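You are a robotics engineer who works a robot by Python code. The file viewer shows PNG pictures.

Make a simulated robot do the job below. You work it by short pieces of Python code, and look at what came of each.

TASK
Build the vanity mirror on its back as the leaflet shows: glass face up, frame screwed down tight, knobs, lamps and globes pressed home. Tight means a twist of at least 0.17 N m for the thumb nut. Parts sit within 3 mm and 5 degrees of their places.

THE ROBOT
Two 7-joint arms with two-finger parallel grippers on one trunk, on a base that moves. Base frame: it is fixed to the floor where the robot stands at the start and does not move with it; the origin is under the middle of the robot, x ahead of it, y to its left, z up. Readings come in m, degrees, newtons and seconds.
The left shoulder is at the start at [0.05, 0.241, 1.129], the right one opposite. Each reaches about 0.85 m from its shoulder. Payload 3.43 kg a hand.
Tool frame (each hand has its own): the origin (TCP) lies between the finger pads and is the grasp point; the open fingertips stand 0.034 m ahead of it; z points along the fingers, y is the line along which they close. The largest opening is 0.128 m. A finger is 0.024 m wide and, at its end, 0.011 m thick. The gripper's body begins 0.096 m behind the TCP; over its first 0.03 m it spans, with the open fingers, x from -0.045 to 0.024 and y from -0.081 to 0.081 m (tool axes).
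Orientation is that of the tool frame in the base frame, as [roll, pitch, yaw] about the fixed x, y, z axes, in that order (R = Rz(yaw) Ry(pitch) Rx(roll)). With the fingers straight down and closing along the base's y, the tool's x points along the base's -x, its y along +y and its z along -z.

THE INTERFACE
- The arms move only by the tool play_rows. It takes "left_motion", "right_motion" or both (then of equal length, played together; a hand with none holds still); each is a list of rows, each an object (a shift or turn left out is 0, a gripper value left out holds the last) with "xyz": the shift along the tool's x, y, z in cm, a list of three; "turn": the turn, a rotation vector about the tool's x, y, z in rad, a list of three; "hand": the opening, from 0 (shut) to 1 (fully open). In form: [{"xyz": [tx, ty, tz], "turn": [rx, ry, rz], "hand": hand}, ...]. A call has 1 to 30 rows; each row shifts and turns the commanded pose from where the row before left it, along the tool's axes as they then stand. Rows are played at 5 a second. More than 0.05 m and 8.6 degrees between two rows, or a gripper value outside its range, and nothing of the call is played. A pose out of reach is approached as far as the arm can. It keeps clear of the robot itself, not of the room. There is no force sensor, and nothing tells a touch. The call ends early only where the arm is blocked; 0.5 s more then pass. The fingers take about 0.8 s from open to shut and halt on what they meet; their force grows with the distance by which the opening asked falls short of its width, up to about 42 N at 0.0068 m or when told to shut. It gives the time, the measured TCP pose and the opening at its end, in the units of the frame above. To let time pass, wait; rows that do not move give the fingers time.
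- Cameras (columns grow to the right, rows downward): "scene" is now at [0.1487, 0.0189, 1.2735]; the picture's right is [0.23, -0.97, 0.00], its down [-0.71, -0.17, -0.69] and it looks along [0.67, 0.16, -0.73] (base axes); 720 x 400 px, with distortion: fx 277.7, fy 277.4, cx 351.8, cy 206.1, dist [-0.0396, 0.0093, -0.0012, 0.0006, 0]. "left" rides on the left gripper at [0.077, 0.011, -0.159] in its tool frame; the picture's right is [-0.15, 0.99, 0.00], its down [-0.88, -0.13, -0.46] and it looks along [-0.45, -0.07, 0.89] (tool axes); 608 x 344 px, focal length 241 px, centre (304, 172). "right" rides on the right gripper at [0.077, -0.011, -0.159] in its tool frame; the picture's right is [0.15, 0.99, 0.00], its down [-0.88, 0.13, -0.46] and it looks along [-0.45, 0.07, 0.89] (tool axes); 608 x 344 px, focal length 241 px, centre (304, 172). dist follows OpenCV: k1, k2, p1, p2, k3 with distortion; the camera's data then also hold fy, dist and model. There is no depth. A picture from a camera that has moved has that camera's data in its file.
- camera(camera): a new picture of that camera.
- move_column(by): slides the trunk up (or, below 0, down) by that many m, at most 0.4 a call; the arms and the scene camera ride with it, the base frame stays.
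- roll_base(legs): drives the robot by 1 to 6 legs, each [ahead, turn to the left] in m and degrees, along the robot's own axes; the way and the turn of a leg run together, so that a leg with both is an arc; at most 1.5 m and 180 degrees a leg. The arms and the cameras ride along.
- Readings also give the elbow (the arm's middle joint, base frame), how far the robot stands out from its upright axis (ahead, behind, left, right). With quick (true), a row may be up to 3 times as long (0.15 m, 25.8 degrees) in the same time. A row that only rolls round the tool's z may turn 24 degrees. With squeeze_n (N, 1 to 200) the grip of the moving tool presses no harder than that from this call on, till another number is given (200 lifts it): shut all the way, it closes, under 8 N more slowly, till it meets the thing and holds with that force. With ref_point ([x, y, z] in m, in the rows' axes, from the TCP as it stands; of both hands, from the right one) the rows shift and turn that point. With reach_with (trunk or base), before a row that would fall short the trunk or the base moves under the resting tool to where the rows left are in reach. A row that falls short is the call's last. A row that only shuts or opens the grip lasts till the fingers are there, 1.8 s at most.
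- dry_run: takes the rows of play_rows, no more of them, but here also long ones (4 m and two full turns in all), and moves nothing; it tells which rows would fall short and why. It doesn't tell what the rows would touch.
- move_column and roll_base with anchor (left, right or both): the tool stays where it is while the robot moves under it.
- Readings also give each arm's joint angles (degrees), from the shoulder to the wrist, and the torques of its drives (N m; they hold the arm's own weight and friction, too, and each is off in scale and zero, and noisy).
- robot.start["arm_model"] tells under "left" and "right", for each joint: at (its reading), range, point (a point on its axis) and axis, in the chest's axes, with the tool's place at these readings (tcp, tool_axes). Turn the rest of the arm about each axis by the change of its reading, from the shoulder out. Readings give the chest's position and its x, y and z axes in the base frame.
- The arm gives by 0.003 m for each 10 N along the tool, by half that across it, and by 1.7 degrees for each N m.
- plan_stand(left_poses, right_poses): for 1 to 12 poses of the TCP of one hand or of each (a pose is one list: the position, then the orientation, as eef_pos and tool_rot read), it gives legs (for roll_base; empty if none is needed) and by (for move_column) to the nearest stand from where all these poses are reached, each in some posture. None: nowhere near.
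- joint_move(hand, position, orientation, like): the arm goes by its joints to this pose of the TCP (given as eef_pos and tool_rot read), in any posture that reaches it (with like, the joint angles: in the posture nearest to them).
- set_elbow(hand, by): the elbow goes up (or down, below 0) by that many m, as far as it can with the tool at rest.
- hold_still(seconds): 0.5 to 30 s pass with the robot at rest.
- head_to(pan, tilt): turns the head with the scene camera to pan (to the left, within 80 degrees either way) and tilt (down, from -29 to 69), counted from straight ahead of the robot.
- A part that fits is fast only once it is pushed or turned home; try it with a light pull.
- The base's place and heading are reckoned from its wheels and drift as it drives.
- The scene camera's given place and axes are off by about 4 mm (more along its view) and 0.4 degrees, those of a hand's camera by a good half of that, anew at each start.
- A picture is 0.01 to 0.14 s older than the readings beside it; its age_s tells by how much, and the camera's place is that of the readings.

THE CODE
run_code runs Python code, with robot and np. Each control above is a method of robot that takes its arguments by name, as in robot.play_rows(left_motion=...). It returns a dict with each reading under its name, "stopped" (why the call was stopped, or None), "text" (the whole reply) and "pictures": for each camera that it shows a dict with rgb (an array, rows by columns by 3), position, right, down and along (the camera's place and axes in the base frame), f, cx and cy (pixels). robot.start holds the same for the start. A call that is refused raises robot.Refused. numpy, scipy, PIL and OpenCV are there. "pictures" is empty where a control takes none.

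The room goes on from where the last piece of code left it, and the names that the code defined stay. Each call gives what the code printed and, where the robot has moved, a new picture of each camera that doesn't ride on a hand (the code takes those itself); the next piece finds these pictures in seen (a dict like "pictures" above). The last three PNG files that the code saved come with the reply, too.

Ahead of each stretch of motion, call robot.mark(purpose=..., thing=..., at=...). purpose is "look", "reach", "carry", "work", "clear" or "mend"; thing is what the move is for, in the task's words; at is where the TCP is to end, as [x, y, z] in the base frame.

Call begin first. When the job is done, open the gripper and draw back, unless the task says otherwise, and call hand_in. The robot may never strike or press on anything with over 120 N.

Request:
begin()

```text
The code runs in /workdir/runs/start0.
time: 0.0
left_eef_pos: [0.3609, 0.252, 1.0307]
left_tool_rot: [180.0, 0.0, 180.0]
left_opening: 0.1279
left_joint angles: [-24.5, 131.9, 38.8, 119.8, 126.2, -77.6, 48.7]
left_joint torques: [7.51, 4.58, 4.86, -3.64, 0.01, 0.0, -0.06]
left_elbow: [0.1524, 0.464, 1.3178]
right_eef_pos: [0.4338, -0.0812, 1.0295]
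right_tool_rot: [179.9, 0.0, 179.9]
right_opening: 0.1282
right_joint angles: [92.8, 22.6, -68.4, 96.2, -84.7, 112.1, -104.9]
right_joint torques: [13.77, -0.06, 5.51, -0.48, 0.1, -0.04, 0.11]
right_elbow: [0.342, -0.343, 1.149]
trunk travel left (down, up): [-0.3, 0.101]
robot x, y, heading: [0.0006, -0.0001, -0.4]
stands out: [0.478, 0.28, 0.537, 0.41]
chest position: [-0.0001, -0.0007, 1.1286]
chest axes: [[1.0, 0.0, 0.0], [0.0, 1.0, 0.0], [0.0, 0.0, 1.0]]
head pan, tilt: [13.5, 46.5]
at 0 s; pictures: scene
```

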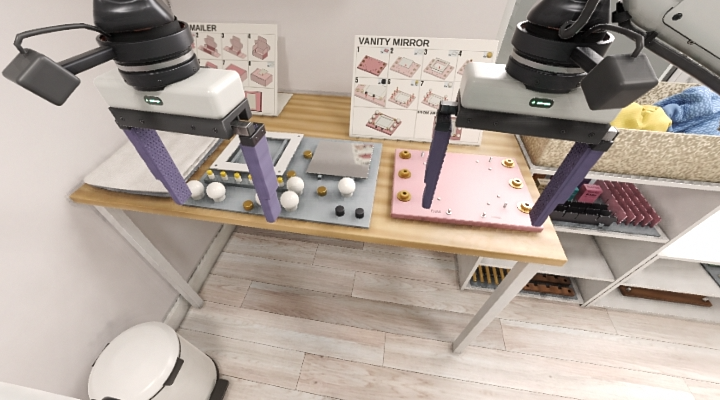

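```python
from PIL import Image
import cv2, json
print(robot.start.keys())
print(robot.start['text'] if 'text' in robot.start else '')
print(json.dumps(robot.start['arm_model'], default=lambda o: o.tolist() if hasattr(o,'tolist') else str(o)))
def save(p, name, s=2):
    im = Image.fromarray(p['rgb'])
    im = im.resize((im.width*s, im.height*s), Image.LANCZOS)
    im.save(name)
pics={}
for c in ['scene','left','right']:
    r = robot.camera(camera=c)
    p = r['pictures'][c]
    pics[c]=p
    print(c, {k:v for k,v in p.items() if k!='rgb'})
    save(p, f'{c}0.png', 2)
```

```text
dict_keys(['stopped', 'text', 'time', 'left_eef_pos', 'left_tool_rot', 'left_opening', 'left_joint angles', 'left_joint torques', 'left_elbow', 'right_eef_pos', 'right_tool_rot', 'right_opening', 'right_joint angles', 'right_joint torques', 'right_elbow', 'trunk travel left (down, up)', 'robot x, y, heading', 'stands out', 'chest position', 'chest axes', 'head pan, tilt', 'pictures', 'arm_model'])
time: 0.0
left_eef_pos: [0.3609, 0.252, 1.0307]
left_tool_rot: [180.0, 0.0, 180.0]
left_opening: 0.1279
left_joint angles: [-24.5, 131.9, 38.8, 119.8, 126.2, -77.6, 48.7]
left_joint torques: [7.51, 4.58, 4.86, -3.64, 0.01, 0.0, -0.06]
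left_elbow: [0.1524, 0.464, 1.3178]
right_eef_pos: [0.4338, -0.0812, 1.0295]
right_tool_rot: [179.9, 0.0, 179.9]
right_opening: 0.1282
right_joint angles: [92.8, 22.6, -68.4, 96.2, -84.7, 112.1, -104.9]
right_joint torques: [13.77, -0.06, 5.51, -0.48, 0.1, -0.04, 0.11]
right_elbow: [0.342, -0.343, 1.149]
trunk travel left (down, up): [-0.3, 0.101]
robot x, y, heading: [0.0006, -0.0001, -0.4]
stands out: [0.478, 0.28, 0.537, 0.41]
chest position: [-0.0001, -0.0007, 1.1286]
chest axes: [[1.0, 0.0, 0.0], [0.0, 1.0, 0.0], [0.0, 0.0, 1.0]]
head pan, tilt: [13.5, 46.5]
{"left": {"at": [-24.47, 131.93, 38.81, 119.84, 126.25, -77.6, 48.71], "range": [[-66.0, 170.0], [-23.0, 147.0], [-147.0, 147.0], [2.0, 144.0], [-164.0, 164.0], [-115.0, 115.0], [-172.0, 172.0]], "point": [[0.05, 0.1767, 0.0], [0.05, 0.2411, 0.0], [0.0757, 0.3103, 0.0566], [0.1539, 0.4634, 0.1906], [0.2296, 0.4017, 0.1815], [0.3611, 0.2521, 0.1378], [0.3612, 0.2521, 0.0828]], "axis": [[0.0, -1.0, 0.0], [0.9102, 0.0, -0.4142], [-0.2768, -0.744, -0.6082], [0.3303, 0.5207, -0.7873], [-0.645, 0.7335, 0.2146], [-0.751, -0.6602, -0.0007], [-0.0006, -0.0004, 1.0]], "slides": [false, false, false, false, false, false, false], "tcp": [0.3613, 0.2522, -0.0982], "tool_axes": [[-1.0, -0.0006, -0.0006], [-0.0006, 1.0, 0.0004], [0.0006, 0.0004, -1.0]]}, "right": {"at": [92.78, 22.64, -68.44, 96.23, -84.66, 112.15, -104.87], "range": [[-66.0, 170.0], [-23.0, 147.0], [-147.0, 147.0], [2.0, 144.0], [-164.0, 164.0], [-115.0, 115.0], [-172.0, 172.0]], "point": [[0.05, -0.1768, 0.0], [0.05, -0.2412, 0.0], [0.1357, -0.277, 0.0042], [0.3426, -0.3433, 0.0216], [0.3844, -0.2632, 0.0595], [0.4329, -0.0806, 0.1365], [0.4329, -0.0806, 0.0815]], "axis": [[0.0, -1.0, 0.0], [0.0486, 0.0, -0.9988], [0.9218, -0.385, 0.0448], [-0.1865, -0.3392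, 0.922], [0.2376, 0.8951, 0.3773], [-0.9665, 0.2567, -0.0001], [0.0002, 0.0004, -1.0]], "slides": [false, false, false, false, false, false, false], "tcp": [0.433, -0.0805, -0.0995], "tool_axes": [[-1.0, 0.0, -0.0002], [0.0, 1.0, 0.0004], [0.0002, 0.0004, -1.0]]}}
scene {'position': array([0.1487, 0.0189, 1.2735]), 'right': array([ 0.2338, -0.9723,  0.    ]), 'down': array([-0.7052, -0.1696, -0.6884]), 'along': array([ 0.6693,  0.161 , -0.7253]), 'f': 277.7, 'cx': 351.8, 'cy': 206.1, 'fy': 277.4, 'dist': array([-0.0396,  0.0093, -0.0012,  0.0006,  0.    ]), 'model': 'radial', 'age_s': 0.046}
left {'position': array([0.2833, 0.2623, 1.1899]), 'right': array([ 1.451e-01,  9.894e-01, -9.000e-04]), 'down': array([ 0.8805, -0.1288,  0.4562]), 'along': array([ 0.4513, -0.0669, -0.8899]), 'f': 240.6, 'cx': 304.0, 'cy': 172.0, 'age_s': 0.036}
right {'position': array([ 0.3569, -0.0915,  1.1879]), 'right': array([-0.148 ,  0.989 , -0.0013]), 'down': array([0.8809, 0.1324, 0.4542]), 'along': array([ 0.4495,  0.0661, -0.8909]), 'f': 240.6, 'cx': 304.0, 'cy': 172.0, 'age_s': 0.044}
at 0 s; pictures: scene0.png, left0.png, right0.png
```

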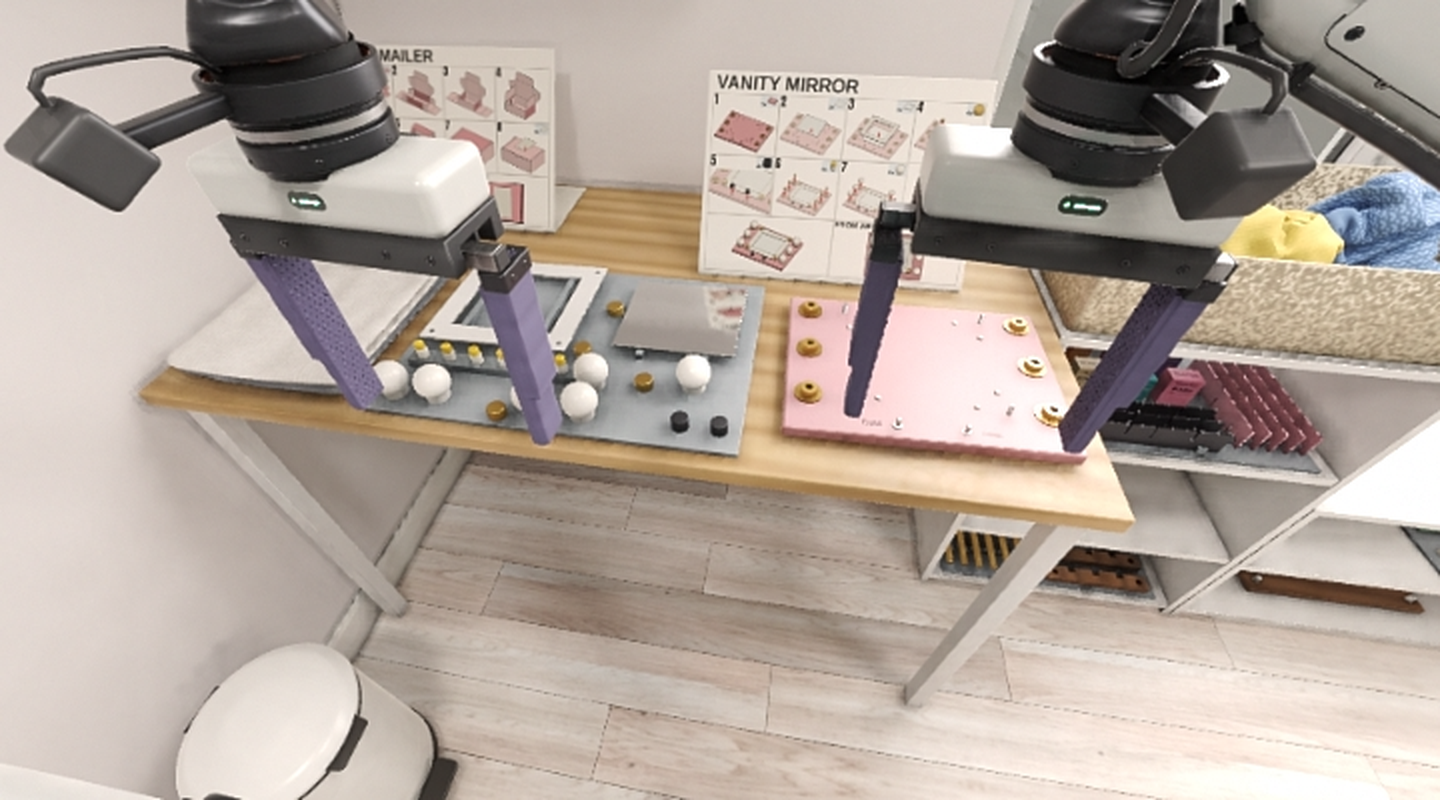

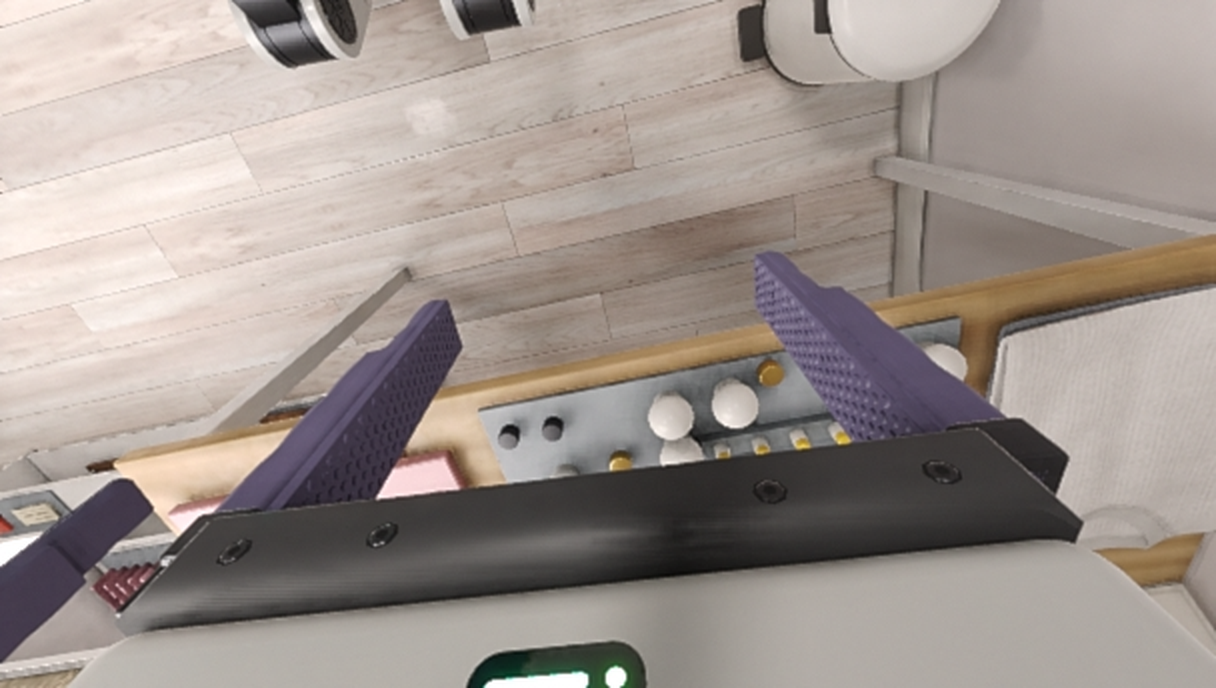

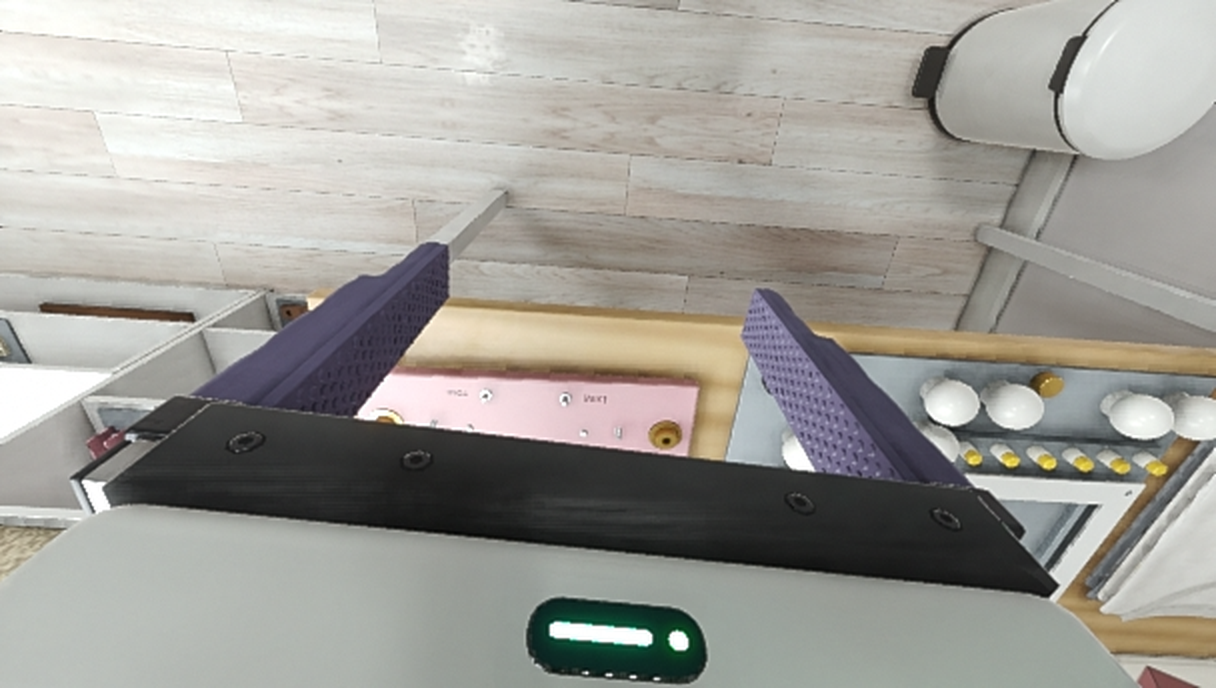

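```python
def crop(p, box, s, name):
    a = p['rgb'] if isinstance(p, dict) else p
    im = Image.fromarray(a).crop(box)
    im = im.resize((im.width*s, im.height*s), Image.BICUBIC)
    im.save(name)
def multi(c, n=6):
    ps=[robot.camera(camera=c)['pictures'][c] for _ in range(n)]
    p=dict(ps[-1]); p['rgb']=np.clip(np.mean([q['rgb'].astype(float) for q in ps],0),0,255).round().astype(np.uint8)
    p['std']=np.std([q['rgb'].astype(float) for q in ps],0).mean()
    return p
p=multi('scene'); print(p['std'])
crop(p,(340,25,510,155),8,'a.png')
crop(p,(170,120,400,240),6,'b.png')
crop(p,(380,130,570,250),7,'c.png')
```

```text
0.7050473690048813
at 0 s; pictures: a.png, b.png, c.png
```

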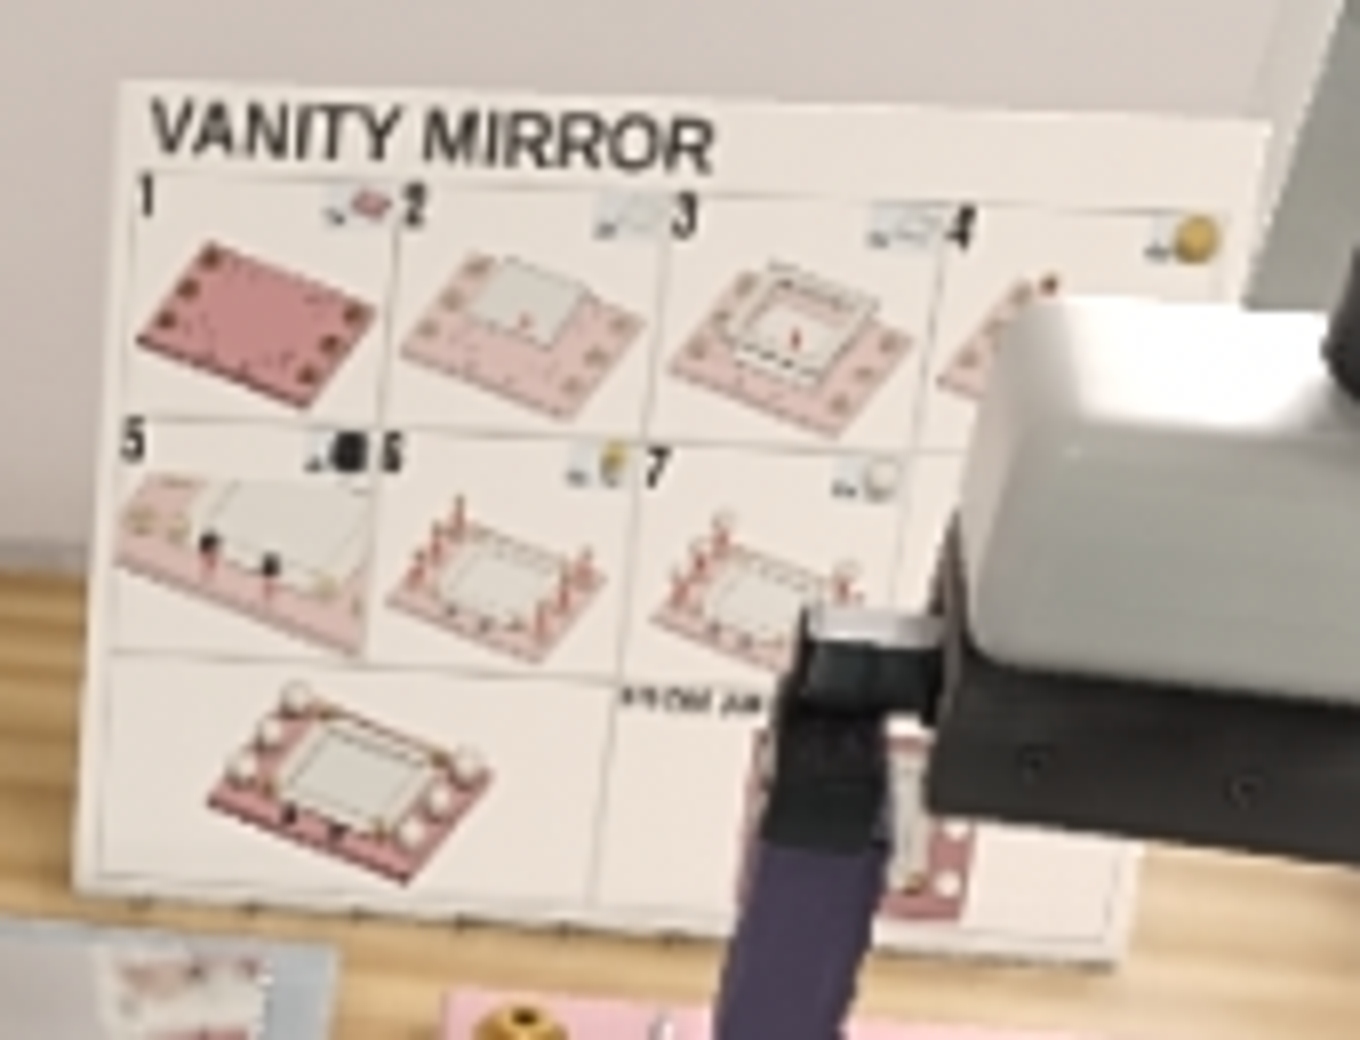

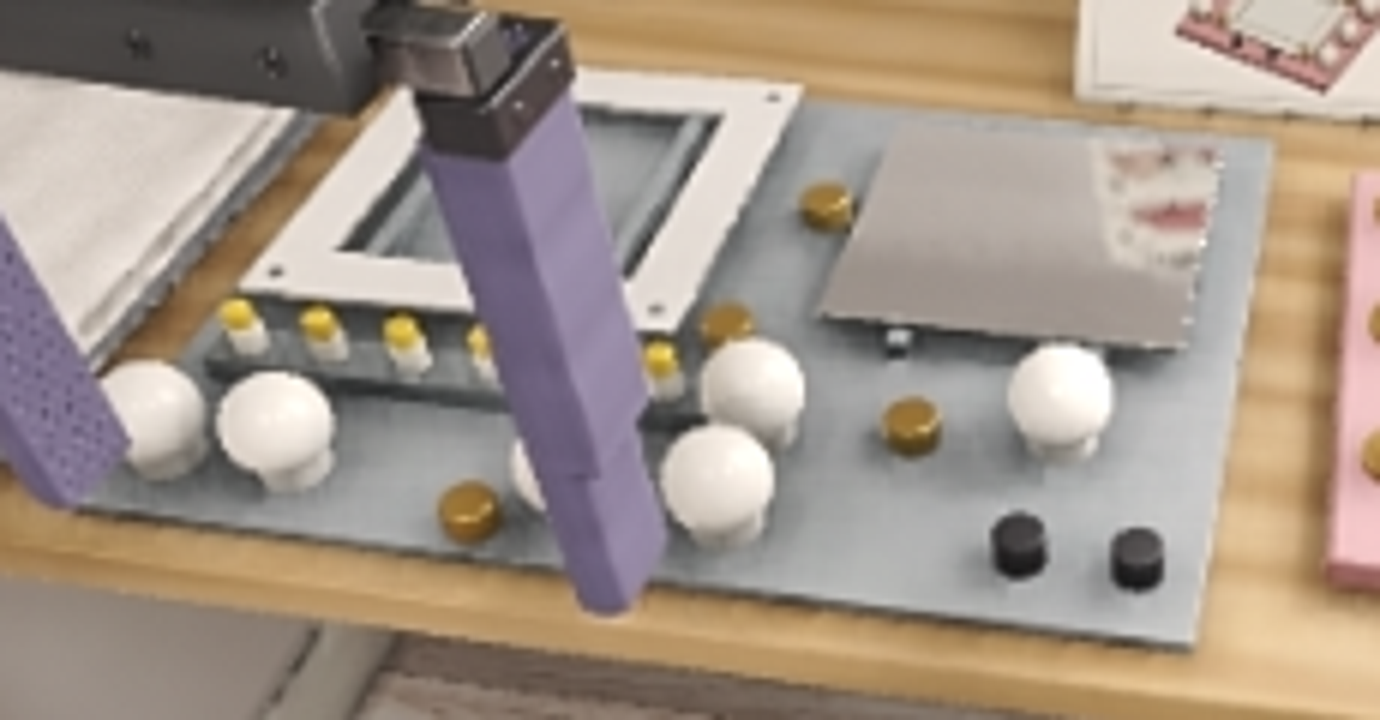

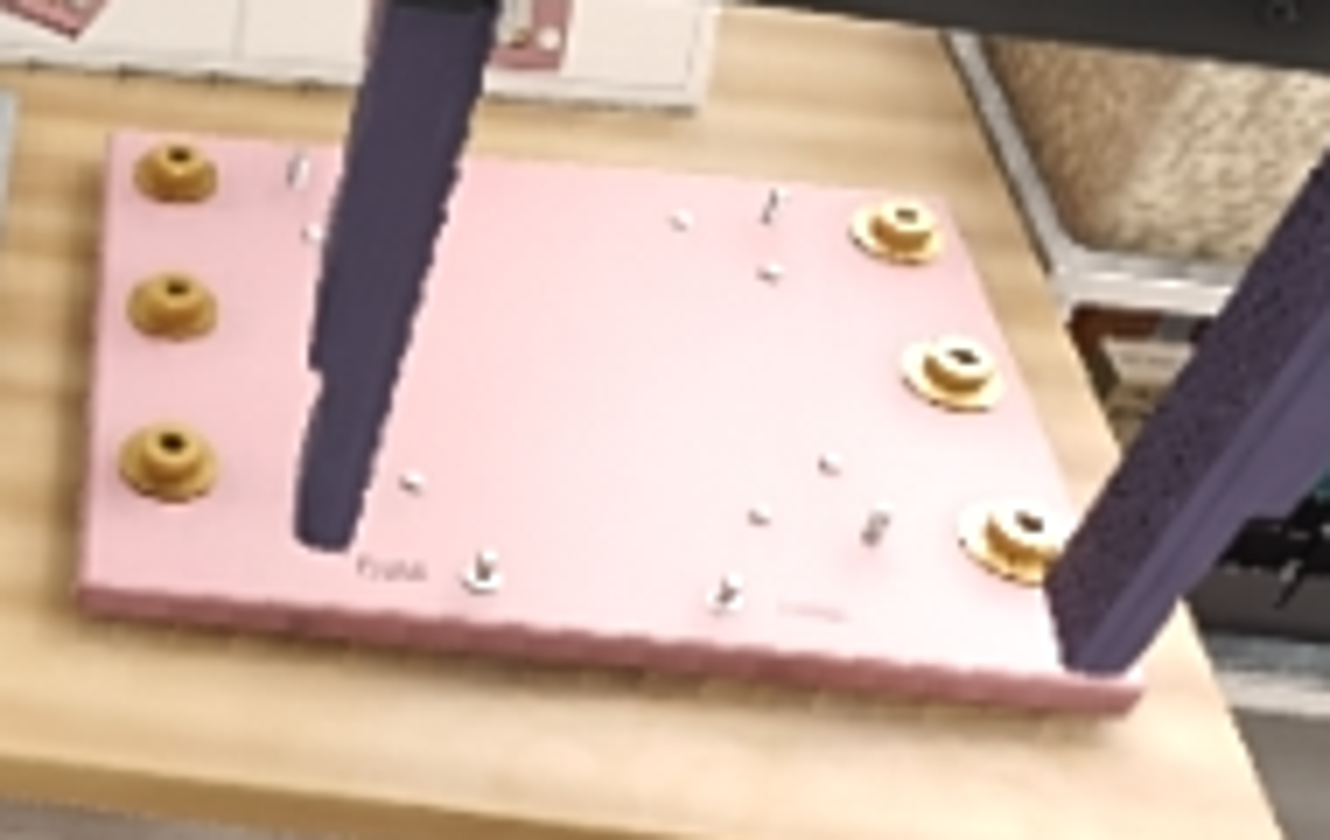

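```python
from scipy.spatial.transform import Rotation as Rot
from scipy.optimize import least_squares
np.set_printoptions(precision=4, suppress=True, linewidth=150)
def camR(p): 
    R=np.array([p['right'],p['down'],p['along']],float).T
    u,_,vt=np.linalg.svd(R); return u@vt
def Kof(p): return np.array([[p['f'],0,p['cx']],[0,p.get('fy',p['f']),p['cy']],[0,0,1.]])
def ray(p,uv):
    d=p.get('dist',None)
    n=cv2.undistortPoints(np.array(uv,float).reshape(-1,1,2),Kof(p),None if d is None else np.array(d,float)).reshape(-1,2)
    v=np.c_[n,np.ones(len(n))]@camR(p).T
    v/=np.linalg.norm(v,axis=1)[:,None]
    return v[0] if np.ndim(uv)==1 else v
def proj(p,X):
    X=np.array(X,float); Xc=(X.reshape(-1,3)-p['position'])@camR(p)
    d=p.get('dist',None)
    uv,_=cv2.projectPoints(Xc,np.zeros(3),np.zeros(3),Kof(p),np.zeros(5) if d is None else np.array(d,float))
    uv=uv.reshape(-1,2)
    return uv[0] if X.ndim==1 else uv
def onz(p,uv,z):
    v=ray(p,uv); o=np.array(p['position'])
    if v.ndim==1: return o+v*(z-o[2])/v[2]
    return o+v*((z-o[2])/v[:,2])[:,None]
def tri(obs):
    A=np.zeros((3,3));b=np.zeros(3)
    for p,uv in obs:
        v=ray(p,uv);M=np.eye(3)-np.outer(v,v);A+=M;b+=M@np.array(p['position'])
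    X=np.linalg.solve(A,b)
    return X,[np.round(proj(p,X)-uv,1) for p,uv in obs]
S0=p; L0=multi('left'); R0=multi('right')
def cp(box,s,x,y): return np.array([box[0]+x/s-0.5, box[1]+y/s-0.5])
bB=(170,120);bC=(380,130)
def h2(x,y): return np.array([x/2-.5,y/2-.5])
print('mat corner near right',tri([(S0,cp(bB,6,1195,648)),(L0,h2(479,409))]))
print('knob1',tri([(S0,cp(bB,6,1137,548)),(L0,h2(508,439))]))
print('knob2',tri([(S0,cp(bB,6,1019,532)),(L0,h2(552,430))]))
print('nut',tri([(S0,cp(bB,6,469,503)),(L0,h2(770,374)),(R0,h2(1049,385))]))
print('globe',tri([(S0,cp(bB,6,717,480)),(L0,h2(671,416)),(R0,h2(951,403))]))
print('globe',tri([(S0,cp(bB,6,275,426)),(R0,h2(1141,416))]))
print('socket',tri([(S0,cp(bC,7,172,443)),(R0,h2(667,438))]))
print('plate corner',tri([(S0,cp(bC,7,80,580)),(R0,h2(699,384))]))
print('table corner',tri([(S0,h2(1135,522)),(L0,h2(115,461)),(R0,h2(309,292))]))
```

```text
mat corner near right (array([0.5617, 0.0781, 0.7584]), [array([-0.5,  1. ]), array([-0.2,  1.2])])
knob1 (array([0.5892, 0.108 , 0.7806]), [array([-0.4,  0.9]), array([-0.2,  1.1])])
knob2 (array([0.5855, 0.1564, 0.7805]), [array([-0.5,  1.2]), array([-0.2,  1.6])])
nut (array([0.5469, 0.3821, 0.7794]), [array([-0.9,  1.8]), array([-1.1,  0.3]), array([0.7, 2.3])])
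globe (array([0.5729, 0.2805, 0.7932]), [array([-0.9,  1.3]), array([-0.9,  0.3]), array([0. , 1.7])])
globe (array([0.5546, 0.4664, 0.8001]), [array([0.3, 1. ]), array([1.1, 1.2])])
socket (array([0.6367, 0.0078, 0.8183]), [array([0.6, 1.1]), array([0.9, 1.3])])
plate corner (array([0.5825, 0.0295, 0.8018]), [array([0.8, 1.2]), array([1. , 1.4])])
table corner (array([ 0.5637, -0.352 ,  0.7631]), [array([-3.6,  1.5]), array([-2.1, -0.3]), array([-2.4,  2.5])])
at 0 s; pictures: none, as the robot has not moved
```

```python
def show(name,box,s,pts,z):
    X=np.array([onz(S0,cp(box,s,*q),z) for q in pts]); print(name); print(X)
    print('sides',np.linalg.norm(X-np.roll(X,-1,0),axis=1)); return X
show('glass',bB,6,[(820,316),(1187,347),(1226,146),(900,126)],0.785)
show('frame',bB,6,[(240,290),(672,333),(804,86)],0.785)
show('frame holes',bB,6,[(276,271),(656,308),(773,97)],0.785)
show('frame in',bB,6,[(336,251),(625,275),(724,114)],0.785)
show('plate',bC,7,[(80,580),(1145,682),(945,200),(110,130)],0.785)
show('studs',bC,7,[(872,542),(768,222),(297,187)],0.785)
show('pins',bC,7,[(412,484),(760,518),(830,465),(770,274),(680,221),(313,235)],0.787)
show('sock',bC,7,[(168,465),(172,310),(175,178),(897,236),(951,378),(1012,543)],0.787)
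show('mat',bB,6,[(1195,648),(1273,143),(80,510)],0.765)
show('table',(0,0),2,[(1135,522),(138,392)],0.763)
show('leaf',(340,25),8,[(75,890),(1118,962)],0.765)
show('legs',(0,0),2,[(400,613),(915,705)],0.0)
show('bin',(0,0),2,[(445,765),(430,797)],0.02)
```

```text
glass
[[0.6953 0.2794 0.785 ]
 [0.7131 0.1117 0.785 ]
 [0.8733 0.1232 0.785 ]
 [0.8518 0.2922 0.785 ]]
sides [0.1687 0.1606 0.1704 0.157 ]
frame
[[0.6502 0.5531 0.785 ]
 [0.6683 0.3408 0.785 ]
 [0.8766 0.3548 0.785 ]]
sides [0.2131 0.2088 0.301 ]
frame holes
[[0.667  0.5444 0.785 ]
 [0.6832 0.3552 0.785 ]
 [0.8626 0.3672 0.785 ]]
sides [0.1899 0.1798 0.264 ]
frame in
[[0.6875 0.5245 0.785 ]
 [0.7025 0.3796 0.785 ]
 [0.8412 0.3865 0.785 ]]
sides [0.1457 0.1389 0.2066]
plate
[[ 0.6013  0.0321  0.785 ]
 [ 0.6375 -0.3155  0.785 ]
 [ 0.9008 -0.2929  0.785 ]
 [ 0.8664  0.0561  0.785 ]]
sides [0.3495 0.2643 0.3507 0.2662]
studs
[[ 0.6834 -0.235   0.785 ]
 [ 0.8666 -0.2176  0.785 ]
 [ 0.8439 -0.0255  0.785 ]]
sides [0.184  0.1934 0.2639]
pins
[[ 0.6727 -0.0764  0.787 ]
 [ 0.6842 -0.1966  0.787 ]
 [ 0.7182 -0.2242  0.787 ]
 [ 0.828  -0.2139  0.787 ]
 [ 0.8555 -0.1809  0.787 ]
 [ 0.8097 -0.0337  0.787 ]]
sides [0.1208 0.0438 0.1103 0.0429 0.1541 0.1435]
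sock
[[ 0.6621  0.0092  0.787 ]
 [ 0.7488  0.017   0.787 ]
 [ 0.8353  0.025   0.787 ]
 [ 0.8667 -0.268   0.787 ]
 [ 0.779  -0.2754  0.787 ]
 [ 0.6922 -0.2823  0.787 ]]
sides [0.087  0.0869 0.2946 0.088  0.087  0.2931]
mat
[[0.5596 0.0769 0.765 ]
 [0.9117 0.1035 0.765 ]
 [0.5213 0.5561 0.765 ]]
sides [0.3531 0.5978 0.4808]
table
[[ 0.5697 -0.3611  0.763 ]
 [ 0.4767  0.8914  0.763 ]]
sides [1.2559 1.2559]
leaf
[[ 0.9302  0.2169  0.765 ]
 [ 0.9797 -0.2045  0.765 ]]
sides [0.4243 0.4243]
legs
[[ 0.5132  0.8544  0.    ]
 [ 0.5933 -0.335   0.    ]]
sides [1.1921 1.1921]
bin
[[0.2539 0.571  0.02  ]
 [0.1984 0.5704 0.02  ]]
sides [0.0555 0.0555]
at 0 s; pictures: none, as the robot has not moved
```

```python
def Rdown(yaw, tilt=0):
    # fingers down, yaw=0: camera on the robot's side. tilt>0: fingers point away from the camera side
    return Rot.from_euler('z',yaw,degrees=True)*Rot.from_euler('xyz',[180,0,180],degrees=True)*Rot.from_euler('y',-tilt,degrees=True)
def P6(p,R): return [float(x) for x in p]+[float(x) for x in R.as_euler('xyz',degrees=True)]
print(Rdown(-85,20).as_matrix())
Lp=[P6([0.775,0.30,0.815],Rdown(-85,20)),P6([0.755,-0.03,0.82],Rdown(-85,20)),P6([0.755,0.545,0.81],Rdown(5)),P6([0.755,-0.04,0.82],Rdown(5))]
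Rp=[P6([0.79,0.105,0.815],Rdown(95,20)),P6([0.775,-0.225,0.82],Rdown(95,20))]
r=robot.plan_stand(left_poses=Lp,right_poses=Rp); print(r)
Lp2=Lp+[P6([0.835,0.025,0.85],Rdown(-30)),P6([0.55,0.52,0.82],Rdown(0)),P6([0.547,0.382,0.81],Rdown(0)),P6([0.57,0.335,0.82],Rdown(0))]
Rp2=Rp+[P6([0.79,0.32,0.81],Rdown(40)),P6([0.63,0.425,0.83],Rdown(90)),P6([0.867,-0.268,0.85],Rdown(0)),P6([0.573,0.28,0.82],Rdown(40)),P6([0.585,0.108,0.81],Rdown(40))]
r=robot.plan_stand(left_poses=Lp2,right_poses=Rp2); print(r)
```

```text
[[-0.0819  0.9962  0.0298]
 [ 0.9361  0.0872 -0.3407]
 [-0.342   0.     -0.9397]]
{'stopped': None, 'text': 'legs: [[0.375, 0.0]]\nby: 0.0', 'legs': [[0.375, 0.0]], 'by': 0.0, 'pictures': {}}
{'stopped': None, 'text': 'legs: None\nby: None', 'legs': None, 'by': None, 'pictures': {}}
at 0 s; pictures: scene
```

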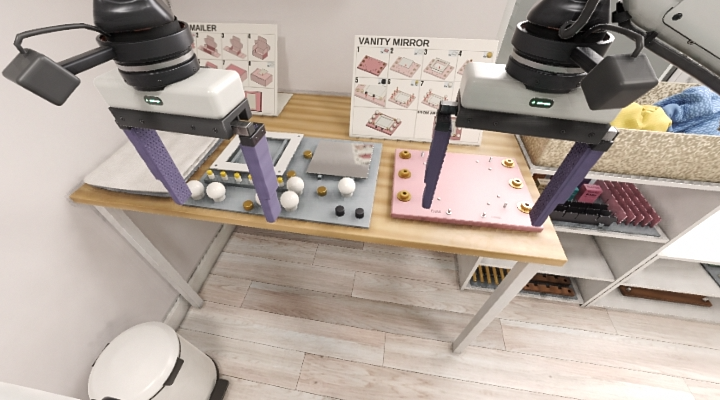

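```python
import time
def to_local(p,R,st):
    Rz=Rot.from_euler('z',st[2],degrees=True)
    return Rz.inv().apply(np.array(p)-[st[0],st[1],0]), Rz.inv()*R
def ok_from(st,hand,p,R):
    q,RR=to_local(p,R,st)
    r=robot.plan_stand(**{hand+'_poses':[P6(q,RR)]})
    return r['legs'],r['by']
t=time.time()
tests=[('left',[0.775,0.30,0.815],Rdown(-85,20)),('left',[0.755,-0.03,0.82],Rdown(-85,20)),('left',[0.755,0.545,0.81],Rdown(5)),('left',[0.755,-0.04,0.82],Rdown(5)),
('left',[0.835,0.025,0.85],Rdown(-30)),('left',[0.55,0.52,0.82],Rdown(0)),('left',[0.547,0.382,0.81],Rdown(0)),('left',[0.57,0.335,0.82],Rdown(0)),('left',[0.844,-0.025,0.83],Rdown(-30)),
('right',[0.79,0.105,0.815],Rdown(95,20)),('right',[0.775,-0.225,0.82],Rdown(95,20)),('right',[0.79,0.32,0.81],Rdown(40)),('right',[0.63,0.425,0.83],Rdown(90)),('right',[0.867,-0.268,0.85],Rdown(0)),('right',[0.573,0.28,0.82],Rdown(40)),('right',[0.585,0.108,0.81],Rdown(40))]
for st in [(0.34,0.10,5)]:
    for h,p_,R_ in tests:
        print(st,h,p_,ok_from(st,h,p_,R_))
print(time.time()-t)
```

```text
(0.34, 0.1, 5) left [0.775, 0.3, 0.815] ([], 0.0)
(0.34, 0.1, 5) left [0.755, -0.03, 0.82] ([], 0.0)
(0.34, 0.1, 5) left [0.755, 0.545, 0.81] ([], 0.0)
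(0.34, 0.1, 5) left [0.755, -0.04, 0.82] ([[0.0, -45.0], [0.1061, 0.0], [0.0, 45.0]], 0.0)
(0.34, 0.1, 5) left [0.835, 0.025, 0.85] ([[0.15, 0.0]], 0.0)
(0.34, 0.1, 5) left [0.55, 0.52, 0.82] ([], 0.0)
(0.34, 0.1, 5) left [0.547, 0.382, 0.81] ([], 0.1)
(0.34, 0.1, 5) left [0.57, 0.335, 0.82] ([], 0.1)
(0.34, 0.1, 5) left [0.844, -0.025, 0.83] ([[0.0, -26.6], [0.1677, 0.0], [0.0, 26.6]], 0.0)
(0.34, 0.1, 5) right [0.79, 0.105, 0.815] ([], 0.0)
(0.34, 0.1, 5) right [0.775, -0.225, 0.82] ([], 0.0)
(0.34, 0.1, 5) right [0.79, 0.32, 0.81] ([[0.0, 45.0], [0.1061, 0.0], [0.0, -45.0]], 0.0)
(0.34, 0.1, 5) right [0.63, 0.425, 0.83] ([[0.0, -90.0], [-0.15, 0.0], [0.0, 90.0]], 0.0)
(0.34, 0.1, 5) right [0.867, -0.268, 0.85] ([], 0.0)
(0.34, 0.1, 5) right [0.573, 0.28, 0.82] ([[0.0, -90.0], [-0.075, 0.0], [0.0, 90.0]], 0.0)
(0.34, 0.1, 5) right [0.585, 0.108, 0.81] ([], 0.0)
2.332242727279663
at 0 s; pictures: scene
```

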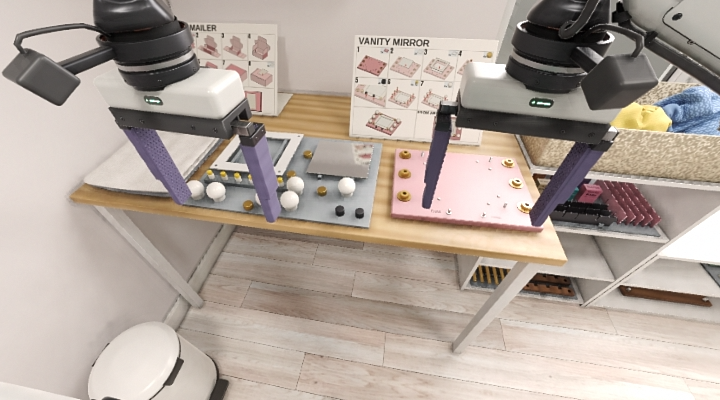

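```python
AM=robot.start['arm_model']
def fk(hand,q,full=False):
    m=AM[hand]; T=np.eye(4); pts=[]
    for i in range(7):
        a=np.array(m['axis'][i]);a/=np.linalg.norm(a); c=np.array(m['point'][i])
        pts.append(T[:3,:3]@c+T[:3,3])
        R=Rot.from_rotvec(a*np.radians(q[i]-m['at'][i])).as_matrix()
        M=np.eye(4);M[:3,:3]=R;M[:3,3]=c-R@c;T=T@M
    p=T[:3,:3]@np.array(m['tcp'])+T[:3,3]; R=T[:3,:3]@np.array(m['tool_axes']).T
    return (p,R,np.array(pts)) if full else (p,R)
print(fk('left',[0,0,0,0,0,0,0],True)); print(fk('right',[0,0,0,0,0,0,0],True))
t=time.time()
ys=np.arange(-0.30,0.31,0.05)
print('     ',' '.join(f'{y:5.2f}' for y in ys))
for x in np.arange(0.2,0.66,0.05):
    row=[]
    for y in ys:
        l,b=ok_from((0,0,0),'right',[x,y,0.82],Rdown(20))
        row.append(f'{b:5.2f}' if l==[] else '    .')
    print(f'{x:5.2f}',' '.join(row))
print(time.time()-t)
```

```text
(array([ 0.0503,  0.241 , -0.846 ]), array([[-1.    , -0.    ,  0.0001],
       [-0.    ,  1.    , -0.0001],
       [-0.0001, -0.0001, -1.    ]]), array([[ 0.05  ,  0.1767,  0.    ],
       [ 0.05  ,  0.2411,  0.    ],
       [ 0.05  ,  0.2411, -0.093 ],
       [ 0.07  ,  0.241 , -0.3101],
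       [ 0.0501,  0.241 , -0.4061],
       [ 0.0502,  0.2409, -0.61  ],
       [ 0.0502,  0.241 , -0.665 ]]))
(array([ 0.0503, -0.2411, -0.846 ]), array([[-1.    ,  0.    ,  0.0001],
       [ 0.    ,  1.    ,  0.0001],
       [-0.0001,  0.0001, -1.    ]]), array([[ 0.05  , -0.1768,  0.    ],
       [ 0.05  , -0.2412,  0.    ],
       [ 0.05  , -0.2412, -0.093 ],
       [ 0.0701, -0.2412, -0.31  ],
       [ 0.0502, -0.2412, -0.4059],
       [ 0.0502, -0.2411, -0.61  ],
       [ 0.0503, -0.2411, -0.665 ]]))
      -0.30 -0.25 -0.20 -0.15 -0.10 -0.05 -0.00  0.05  0.10  0.15  0.20  0.25  0.30
 0.20  0.10  0.10  0.10  0.10     .     .     .     .     .     .     .     .     .
 0.25  0.10  0.10  0.10  0.00  0.00  0.00  0.00  0.00  0.00  0.00     .     .     .
 0.30  0.00  0.00  0.00  0.00  0.00  0.00  0.00  0.00  0.00  0.00     .     .     .
 0.35  0.00  0.00  0.00  0.00  0.00  0.00  0.00  0.00  0.00     .     .     .     .
 0.40  0.00  0.00  0.00  0.00  0.00  0.00  0.00  0.00  0.00     .     .     .     .
 0.45  0.00  0.00  0.00  0.00  0.00  0.00  0.00     .     .     .     .     .     .
 0.50  0.00  0.00  0.00  0.00  0.00  0.00     .     .     .     .     .     .     .
 0.55     .     .     .     .     .     .     .     .     .     .     .     .     .
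 0.60     .     .     .     .     .     .     .     .     .     .     .     .     .
 0.65     .     .     .     .     .     .     .     .     .     .     .     .     .
18.787548542022705
at 0 s; pictures: scene
```

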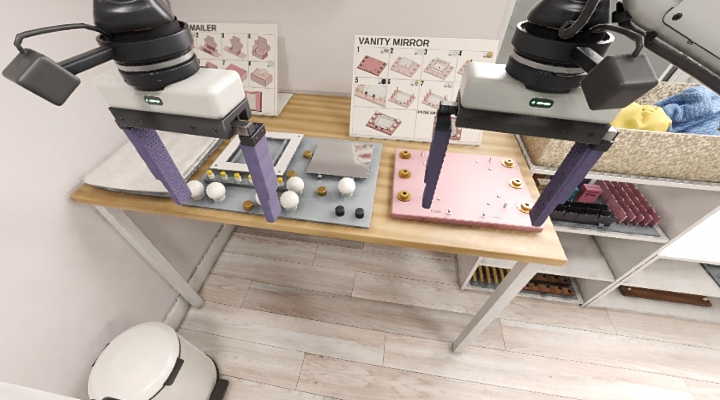

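```python
def state(): 
    return robot.camera(camera='scene')
def pose(r,h): return np.array(r[h+'_eef_pos'],float), Rot.from_euler('xyz',r[h+'_tool_rot'],degrees=True)
def rel_row(p0,R0,p1,R1,hand=None):
    d={'xyz':[float(x) for x in R0.inv().apply(np.array(p1)-p0)*100],'turn':[float(x) for x in (R0.inv()*R1).as_rotvec()]}
    if hand is not None: d['hand']=float(hand)
    return d
r0=robot.start
p0,Rr0=pose(r0,'right')
for tgt in [[0.55,-0.2,0.82],[0.6,-0.2,0.82],[0.64,-0.2,0.82],[0.5,0.1,0.82],[0.45,0.18,0.82],[0.4,0.25,0.82],[0.3,0.3,0.82]]:
    r=robot.dry_run(right_motion=[rel_row(p0,Rr0,tgt,Rdown(20))]); print(tgt,r['text'])
print(r.keys()); print(state().keys())
```

```text
[0.55, -0.2, 0.82] every row is in reach
[0.6, -0.2, 0.82] every row is in reach
[0.64, -0.2, 0.82] right hand would fall short: row 1 (row 1: joint 7 at its end (1 is at the shoulder); short by 0.017 m and 1.0 degrees; another posture of the arm reaches the last pose; with reach_with the robot looks for a place from which the rows are in reach)
[0.5, 0.1, 0.82] every row is in reach
[0.45, 0.18, 0.82] right hand would fall short: row 1 (row 1: the arm would meet the robot's body; short by 0.036 m and 2.0 degrees; no clear posture reaches the last pose from here; it does with the tool turned by [14.0, 5.0, 0.0] degrees about the base axes; with reach_with the robot looks for a place from which the rows are in reach)
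[0.4, 0.25, 0.82] right hand would fall short: row 1 (row 1: the arm would meet the other arm; short by 0.114 m and 6.0 degrees; no clear posture reaches the last pose from here; it does with the tool turned by [28.0, 10.0, 0.0] degrees about the base axes; with reach_with the robot looks for a place from which the rows are in reach)
[0.3, 0.3, 0.82] right hand would fall short: row 1 (row 1: the arm would meet the other arm; short by 0.199 m and 9.0 degrees; no clear posture reaches the last pose from here; with reach_with the robot looks for a place from which the rows are in reach)
dict_keys(['stopped', 'text', 'right hand would fall short', 'pictures'])
dict_keys(['stopped', 'text', 'taken', 'pictures'])
at 0 s; pictures: scene
```

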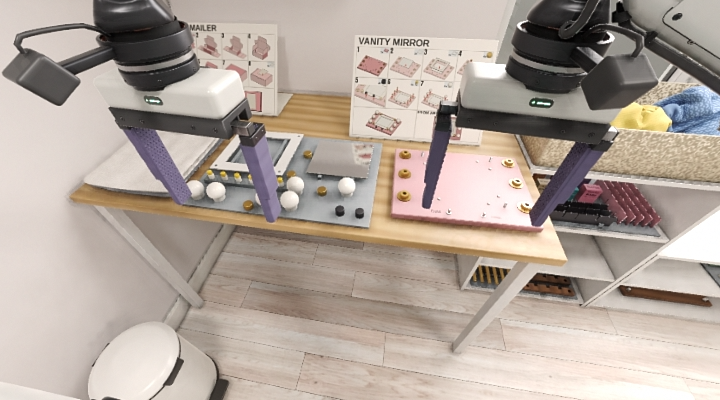

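```python
def arc(st,l,a):
    x,y,h=st; h=np.radians(h); a_=np.radians(a)
    ch=l*np.sinc(a_/2/np.pi)
    return (x+ch*np.cos(h+a_/2),y+ch*np.sin(h+a_/2),np.degrees(h+a_))
st0=(0.0006,-0.0001,-0.4); goal=(0.27,0.10,3)
sol=least_squares(lambda v:(np.array(arc(arc(st0,v[0],v[1]),v[0],v[2]))-goal)*[1,1,0.01],[0.15,40,-37]).x
print(sol)
robot.mark(purpose='reach',thing='glass',at=[0.707,0.042,1.03])
r=robot.roll_base(legs=[[float(sol[0]),float(sol[1])],[float(sol[0]),float(sol[2])]])
print(r['text']); last=r
```

```text
[  0.1464  39.8639 -36.4639]
time: 4.1
left_eef_pos: [0.6195, 0.3722, 1.0298]
left_tool_rot: [179.9, 0.0, -177.0]
left_opening: 0.1279
left_joint angles: [-24.4, 131.9, 38.7, 119.9, 126.2, -77.6, 48.7]
left_joint torques: [7.87, 4.23, 4.7, -3.46, -0.09, 0.08, 0.0]
left_elbow: [0.4041, 0.5721, 1.3179]
right_eef_pos: [0.7093, 0.0437, 1.028]
right_tool_rot: [179.9, 0.0, -176.9]
right_opening: 0.1282
right_joint angles: [92.8, 22.7, -68.4, 96.2, -84.7, 112.1, -104.9]
right_joint torques: [13.33, -0.57, 5.24, -0.6, 0.0, -0.08, 0.15]
right_elbow: [0.6313, -0.2221, 1.1511]
trunk travel left (down, up): [-0.3, 0.101]
robot x, y, heading: [0.27, 0.103, 3.0]
stands out: [0.478, 0.28, 0.537, 0.41]
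chest position: [0.2729, 0.1017, 1.1279]
chest axes: [[0.9987, 0.0513, 0.0003], [-0.0513, 0.9987, -0.0001], [-0.0003, 0.0, 1.0]]
head pan, tilt: [13.5, 46.5]
at 4 s; pictures: scene
```

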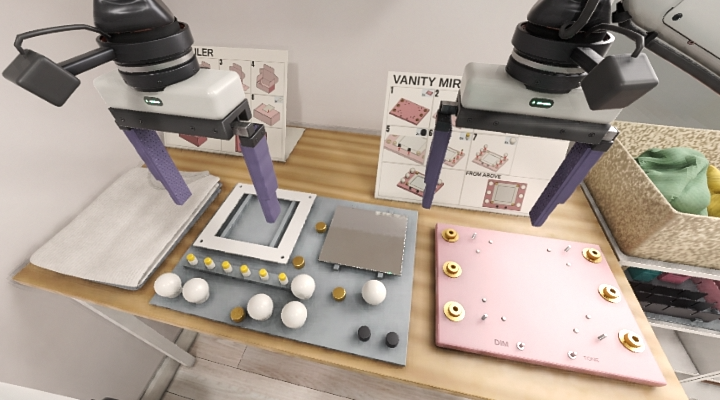

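```python
S1=multi('scene',8); L1=multi('left',8); R1=multi('right',8)
crop(S1,(140,170,430,375),5,'a.png')
save(L1,'b.png',2); save(R1,'c.png',2)
```

```text
at 4 s; pictures: a.png, b.png, c.png
```

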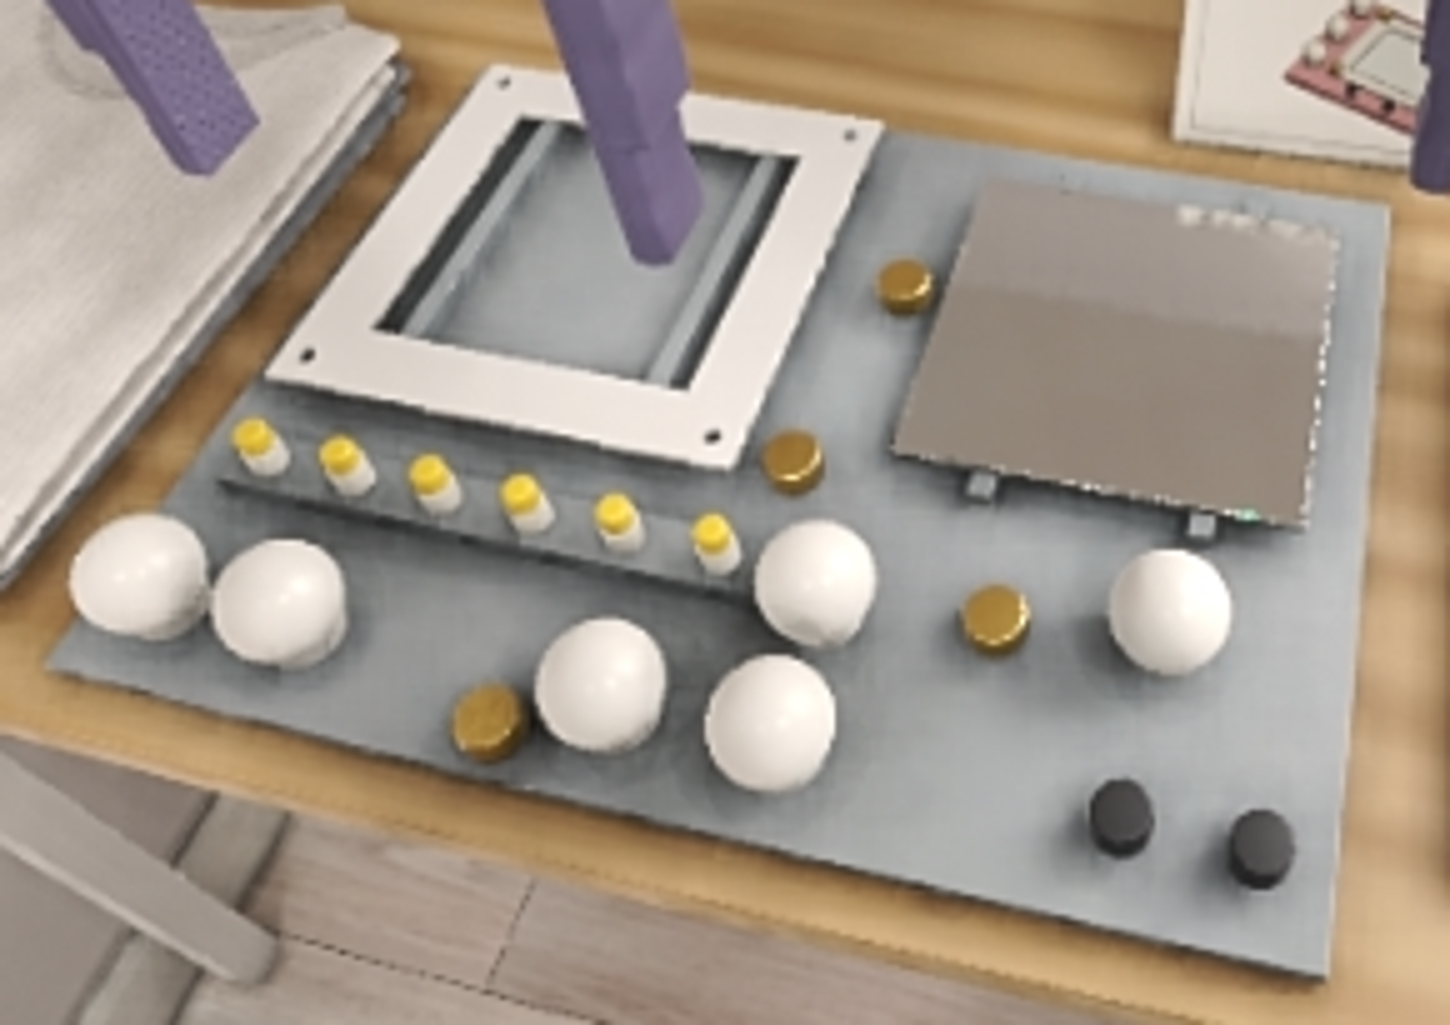

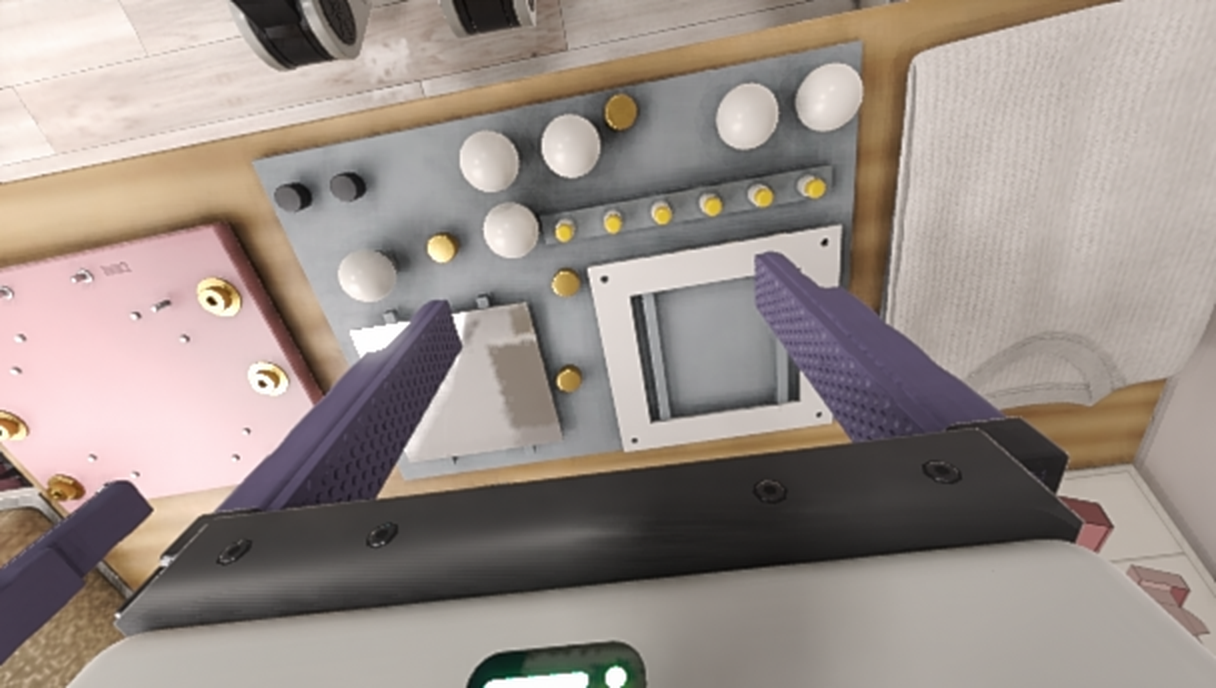

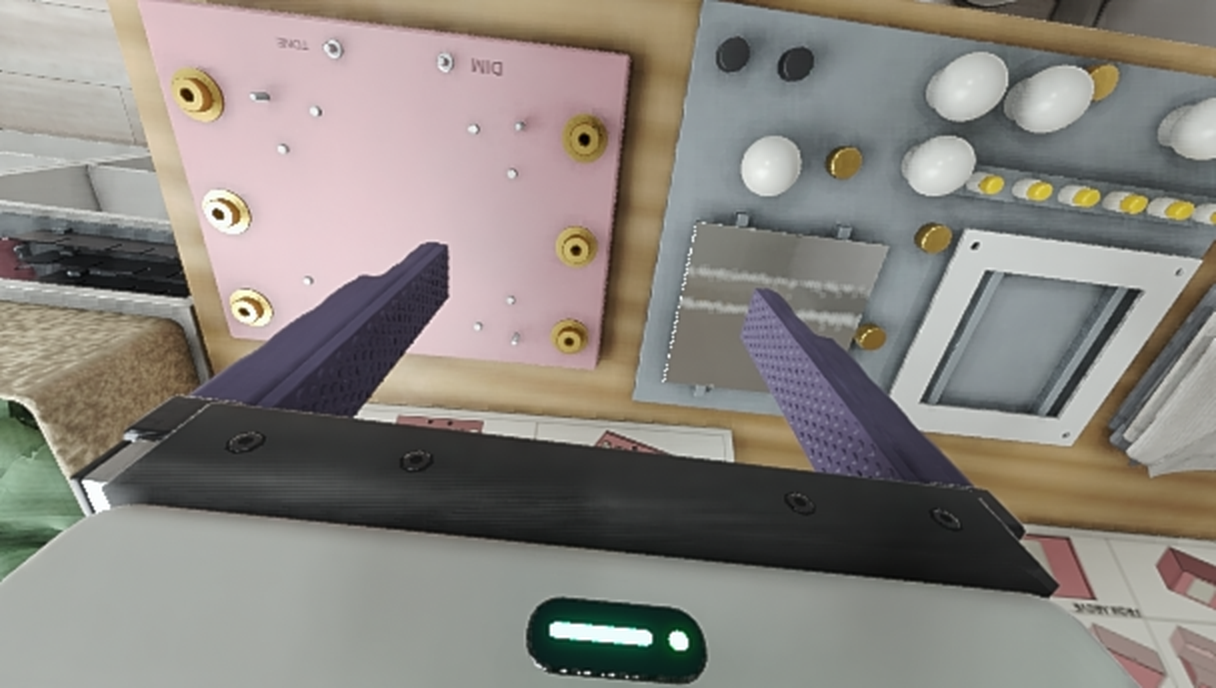

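```python
crop(S1,(425,210,675,395),6,'a.png')
crop(S1,(370,65,570,225),7,'b.png')
crop(S1,(300,195,430,305),10,'c.png')
```

```text
at 4 s; pictures: a.png, b.png, c.png
```

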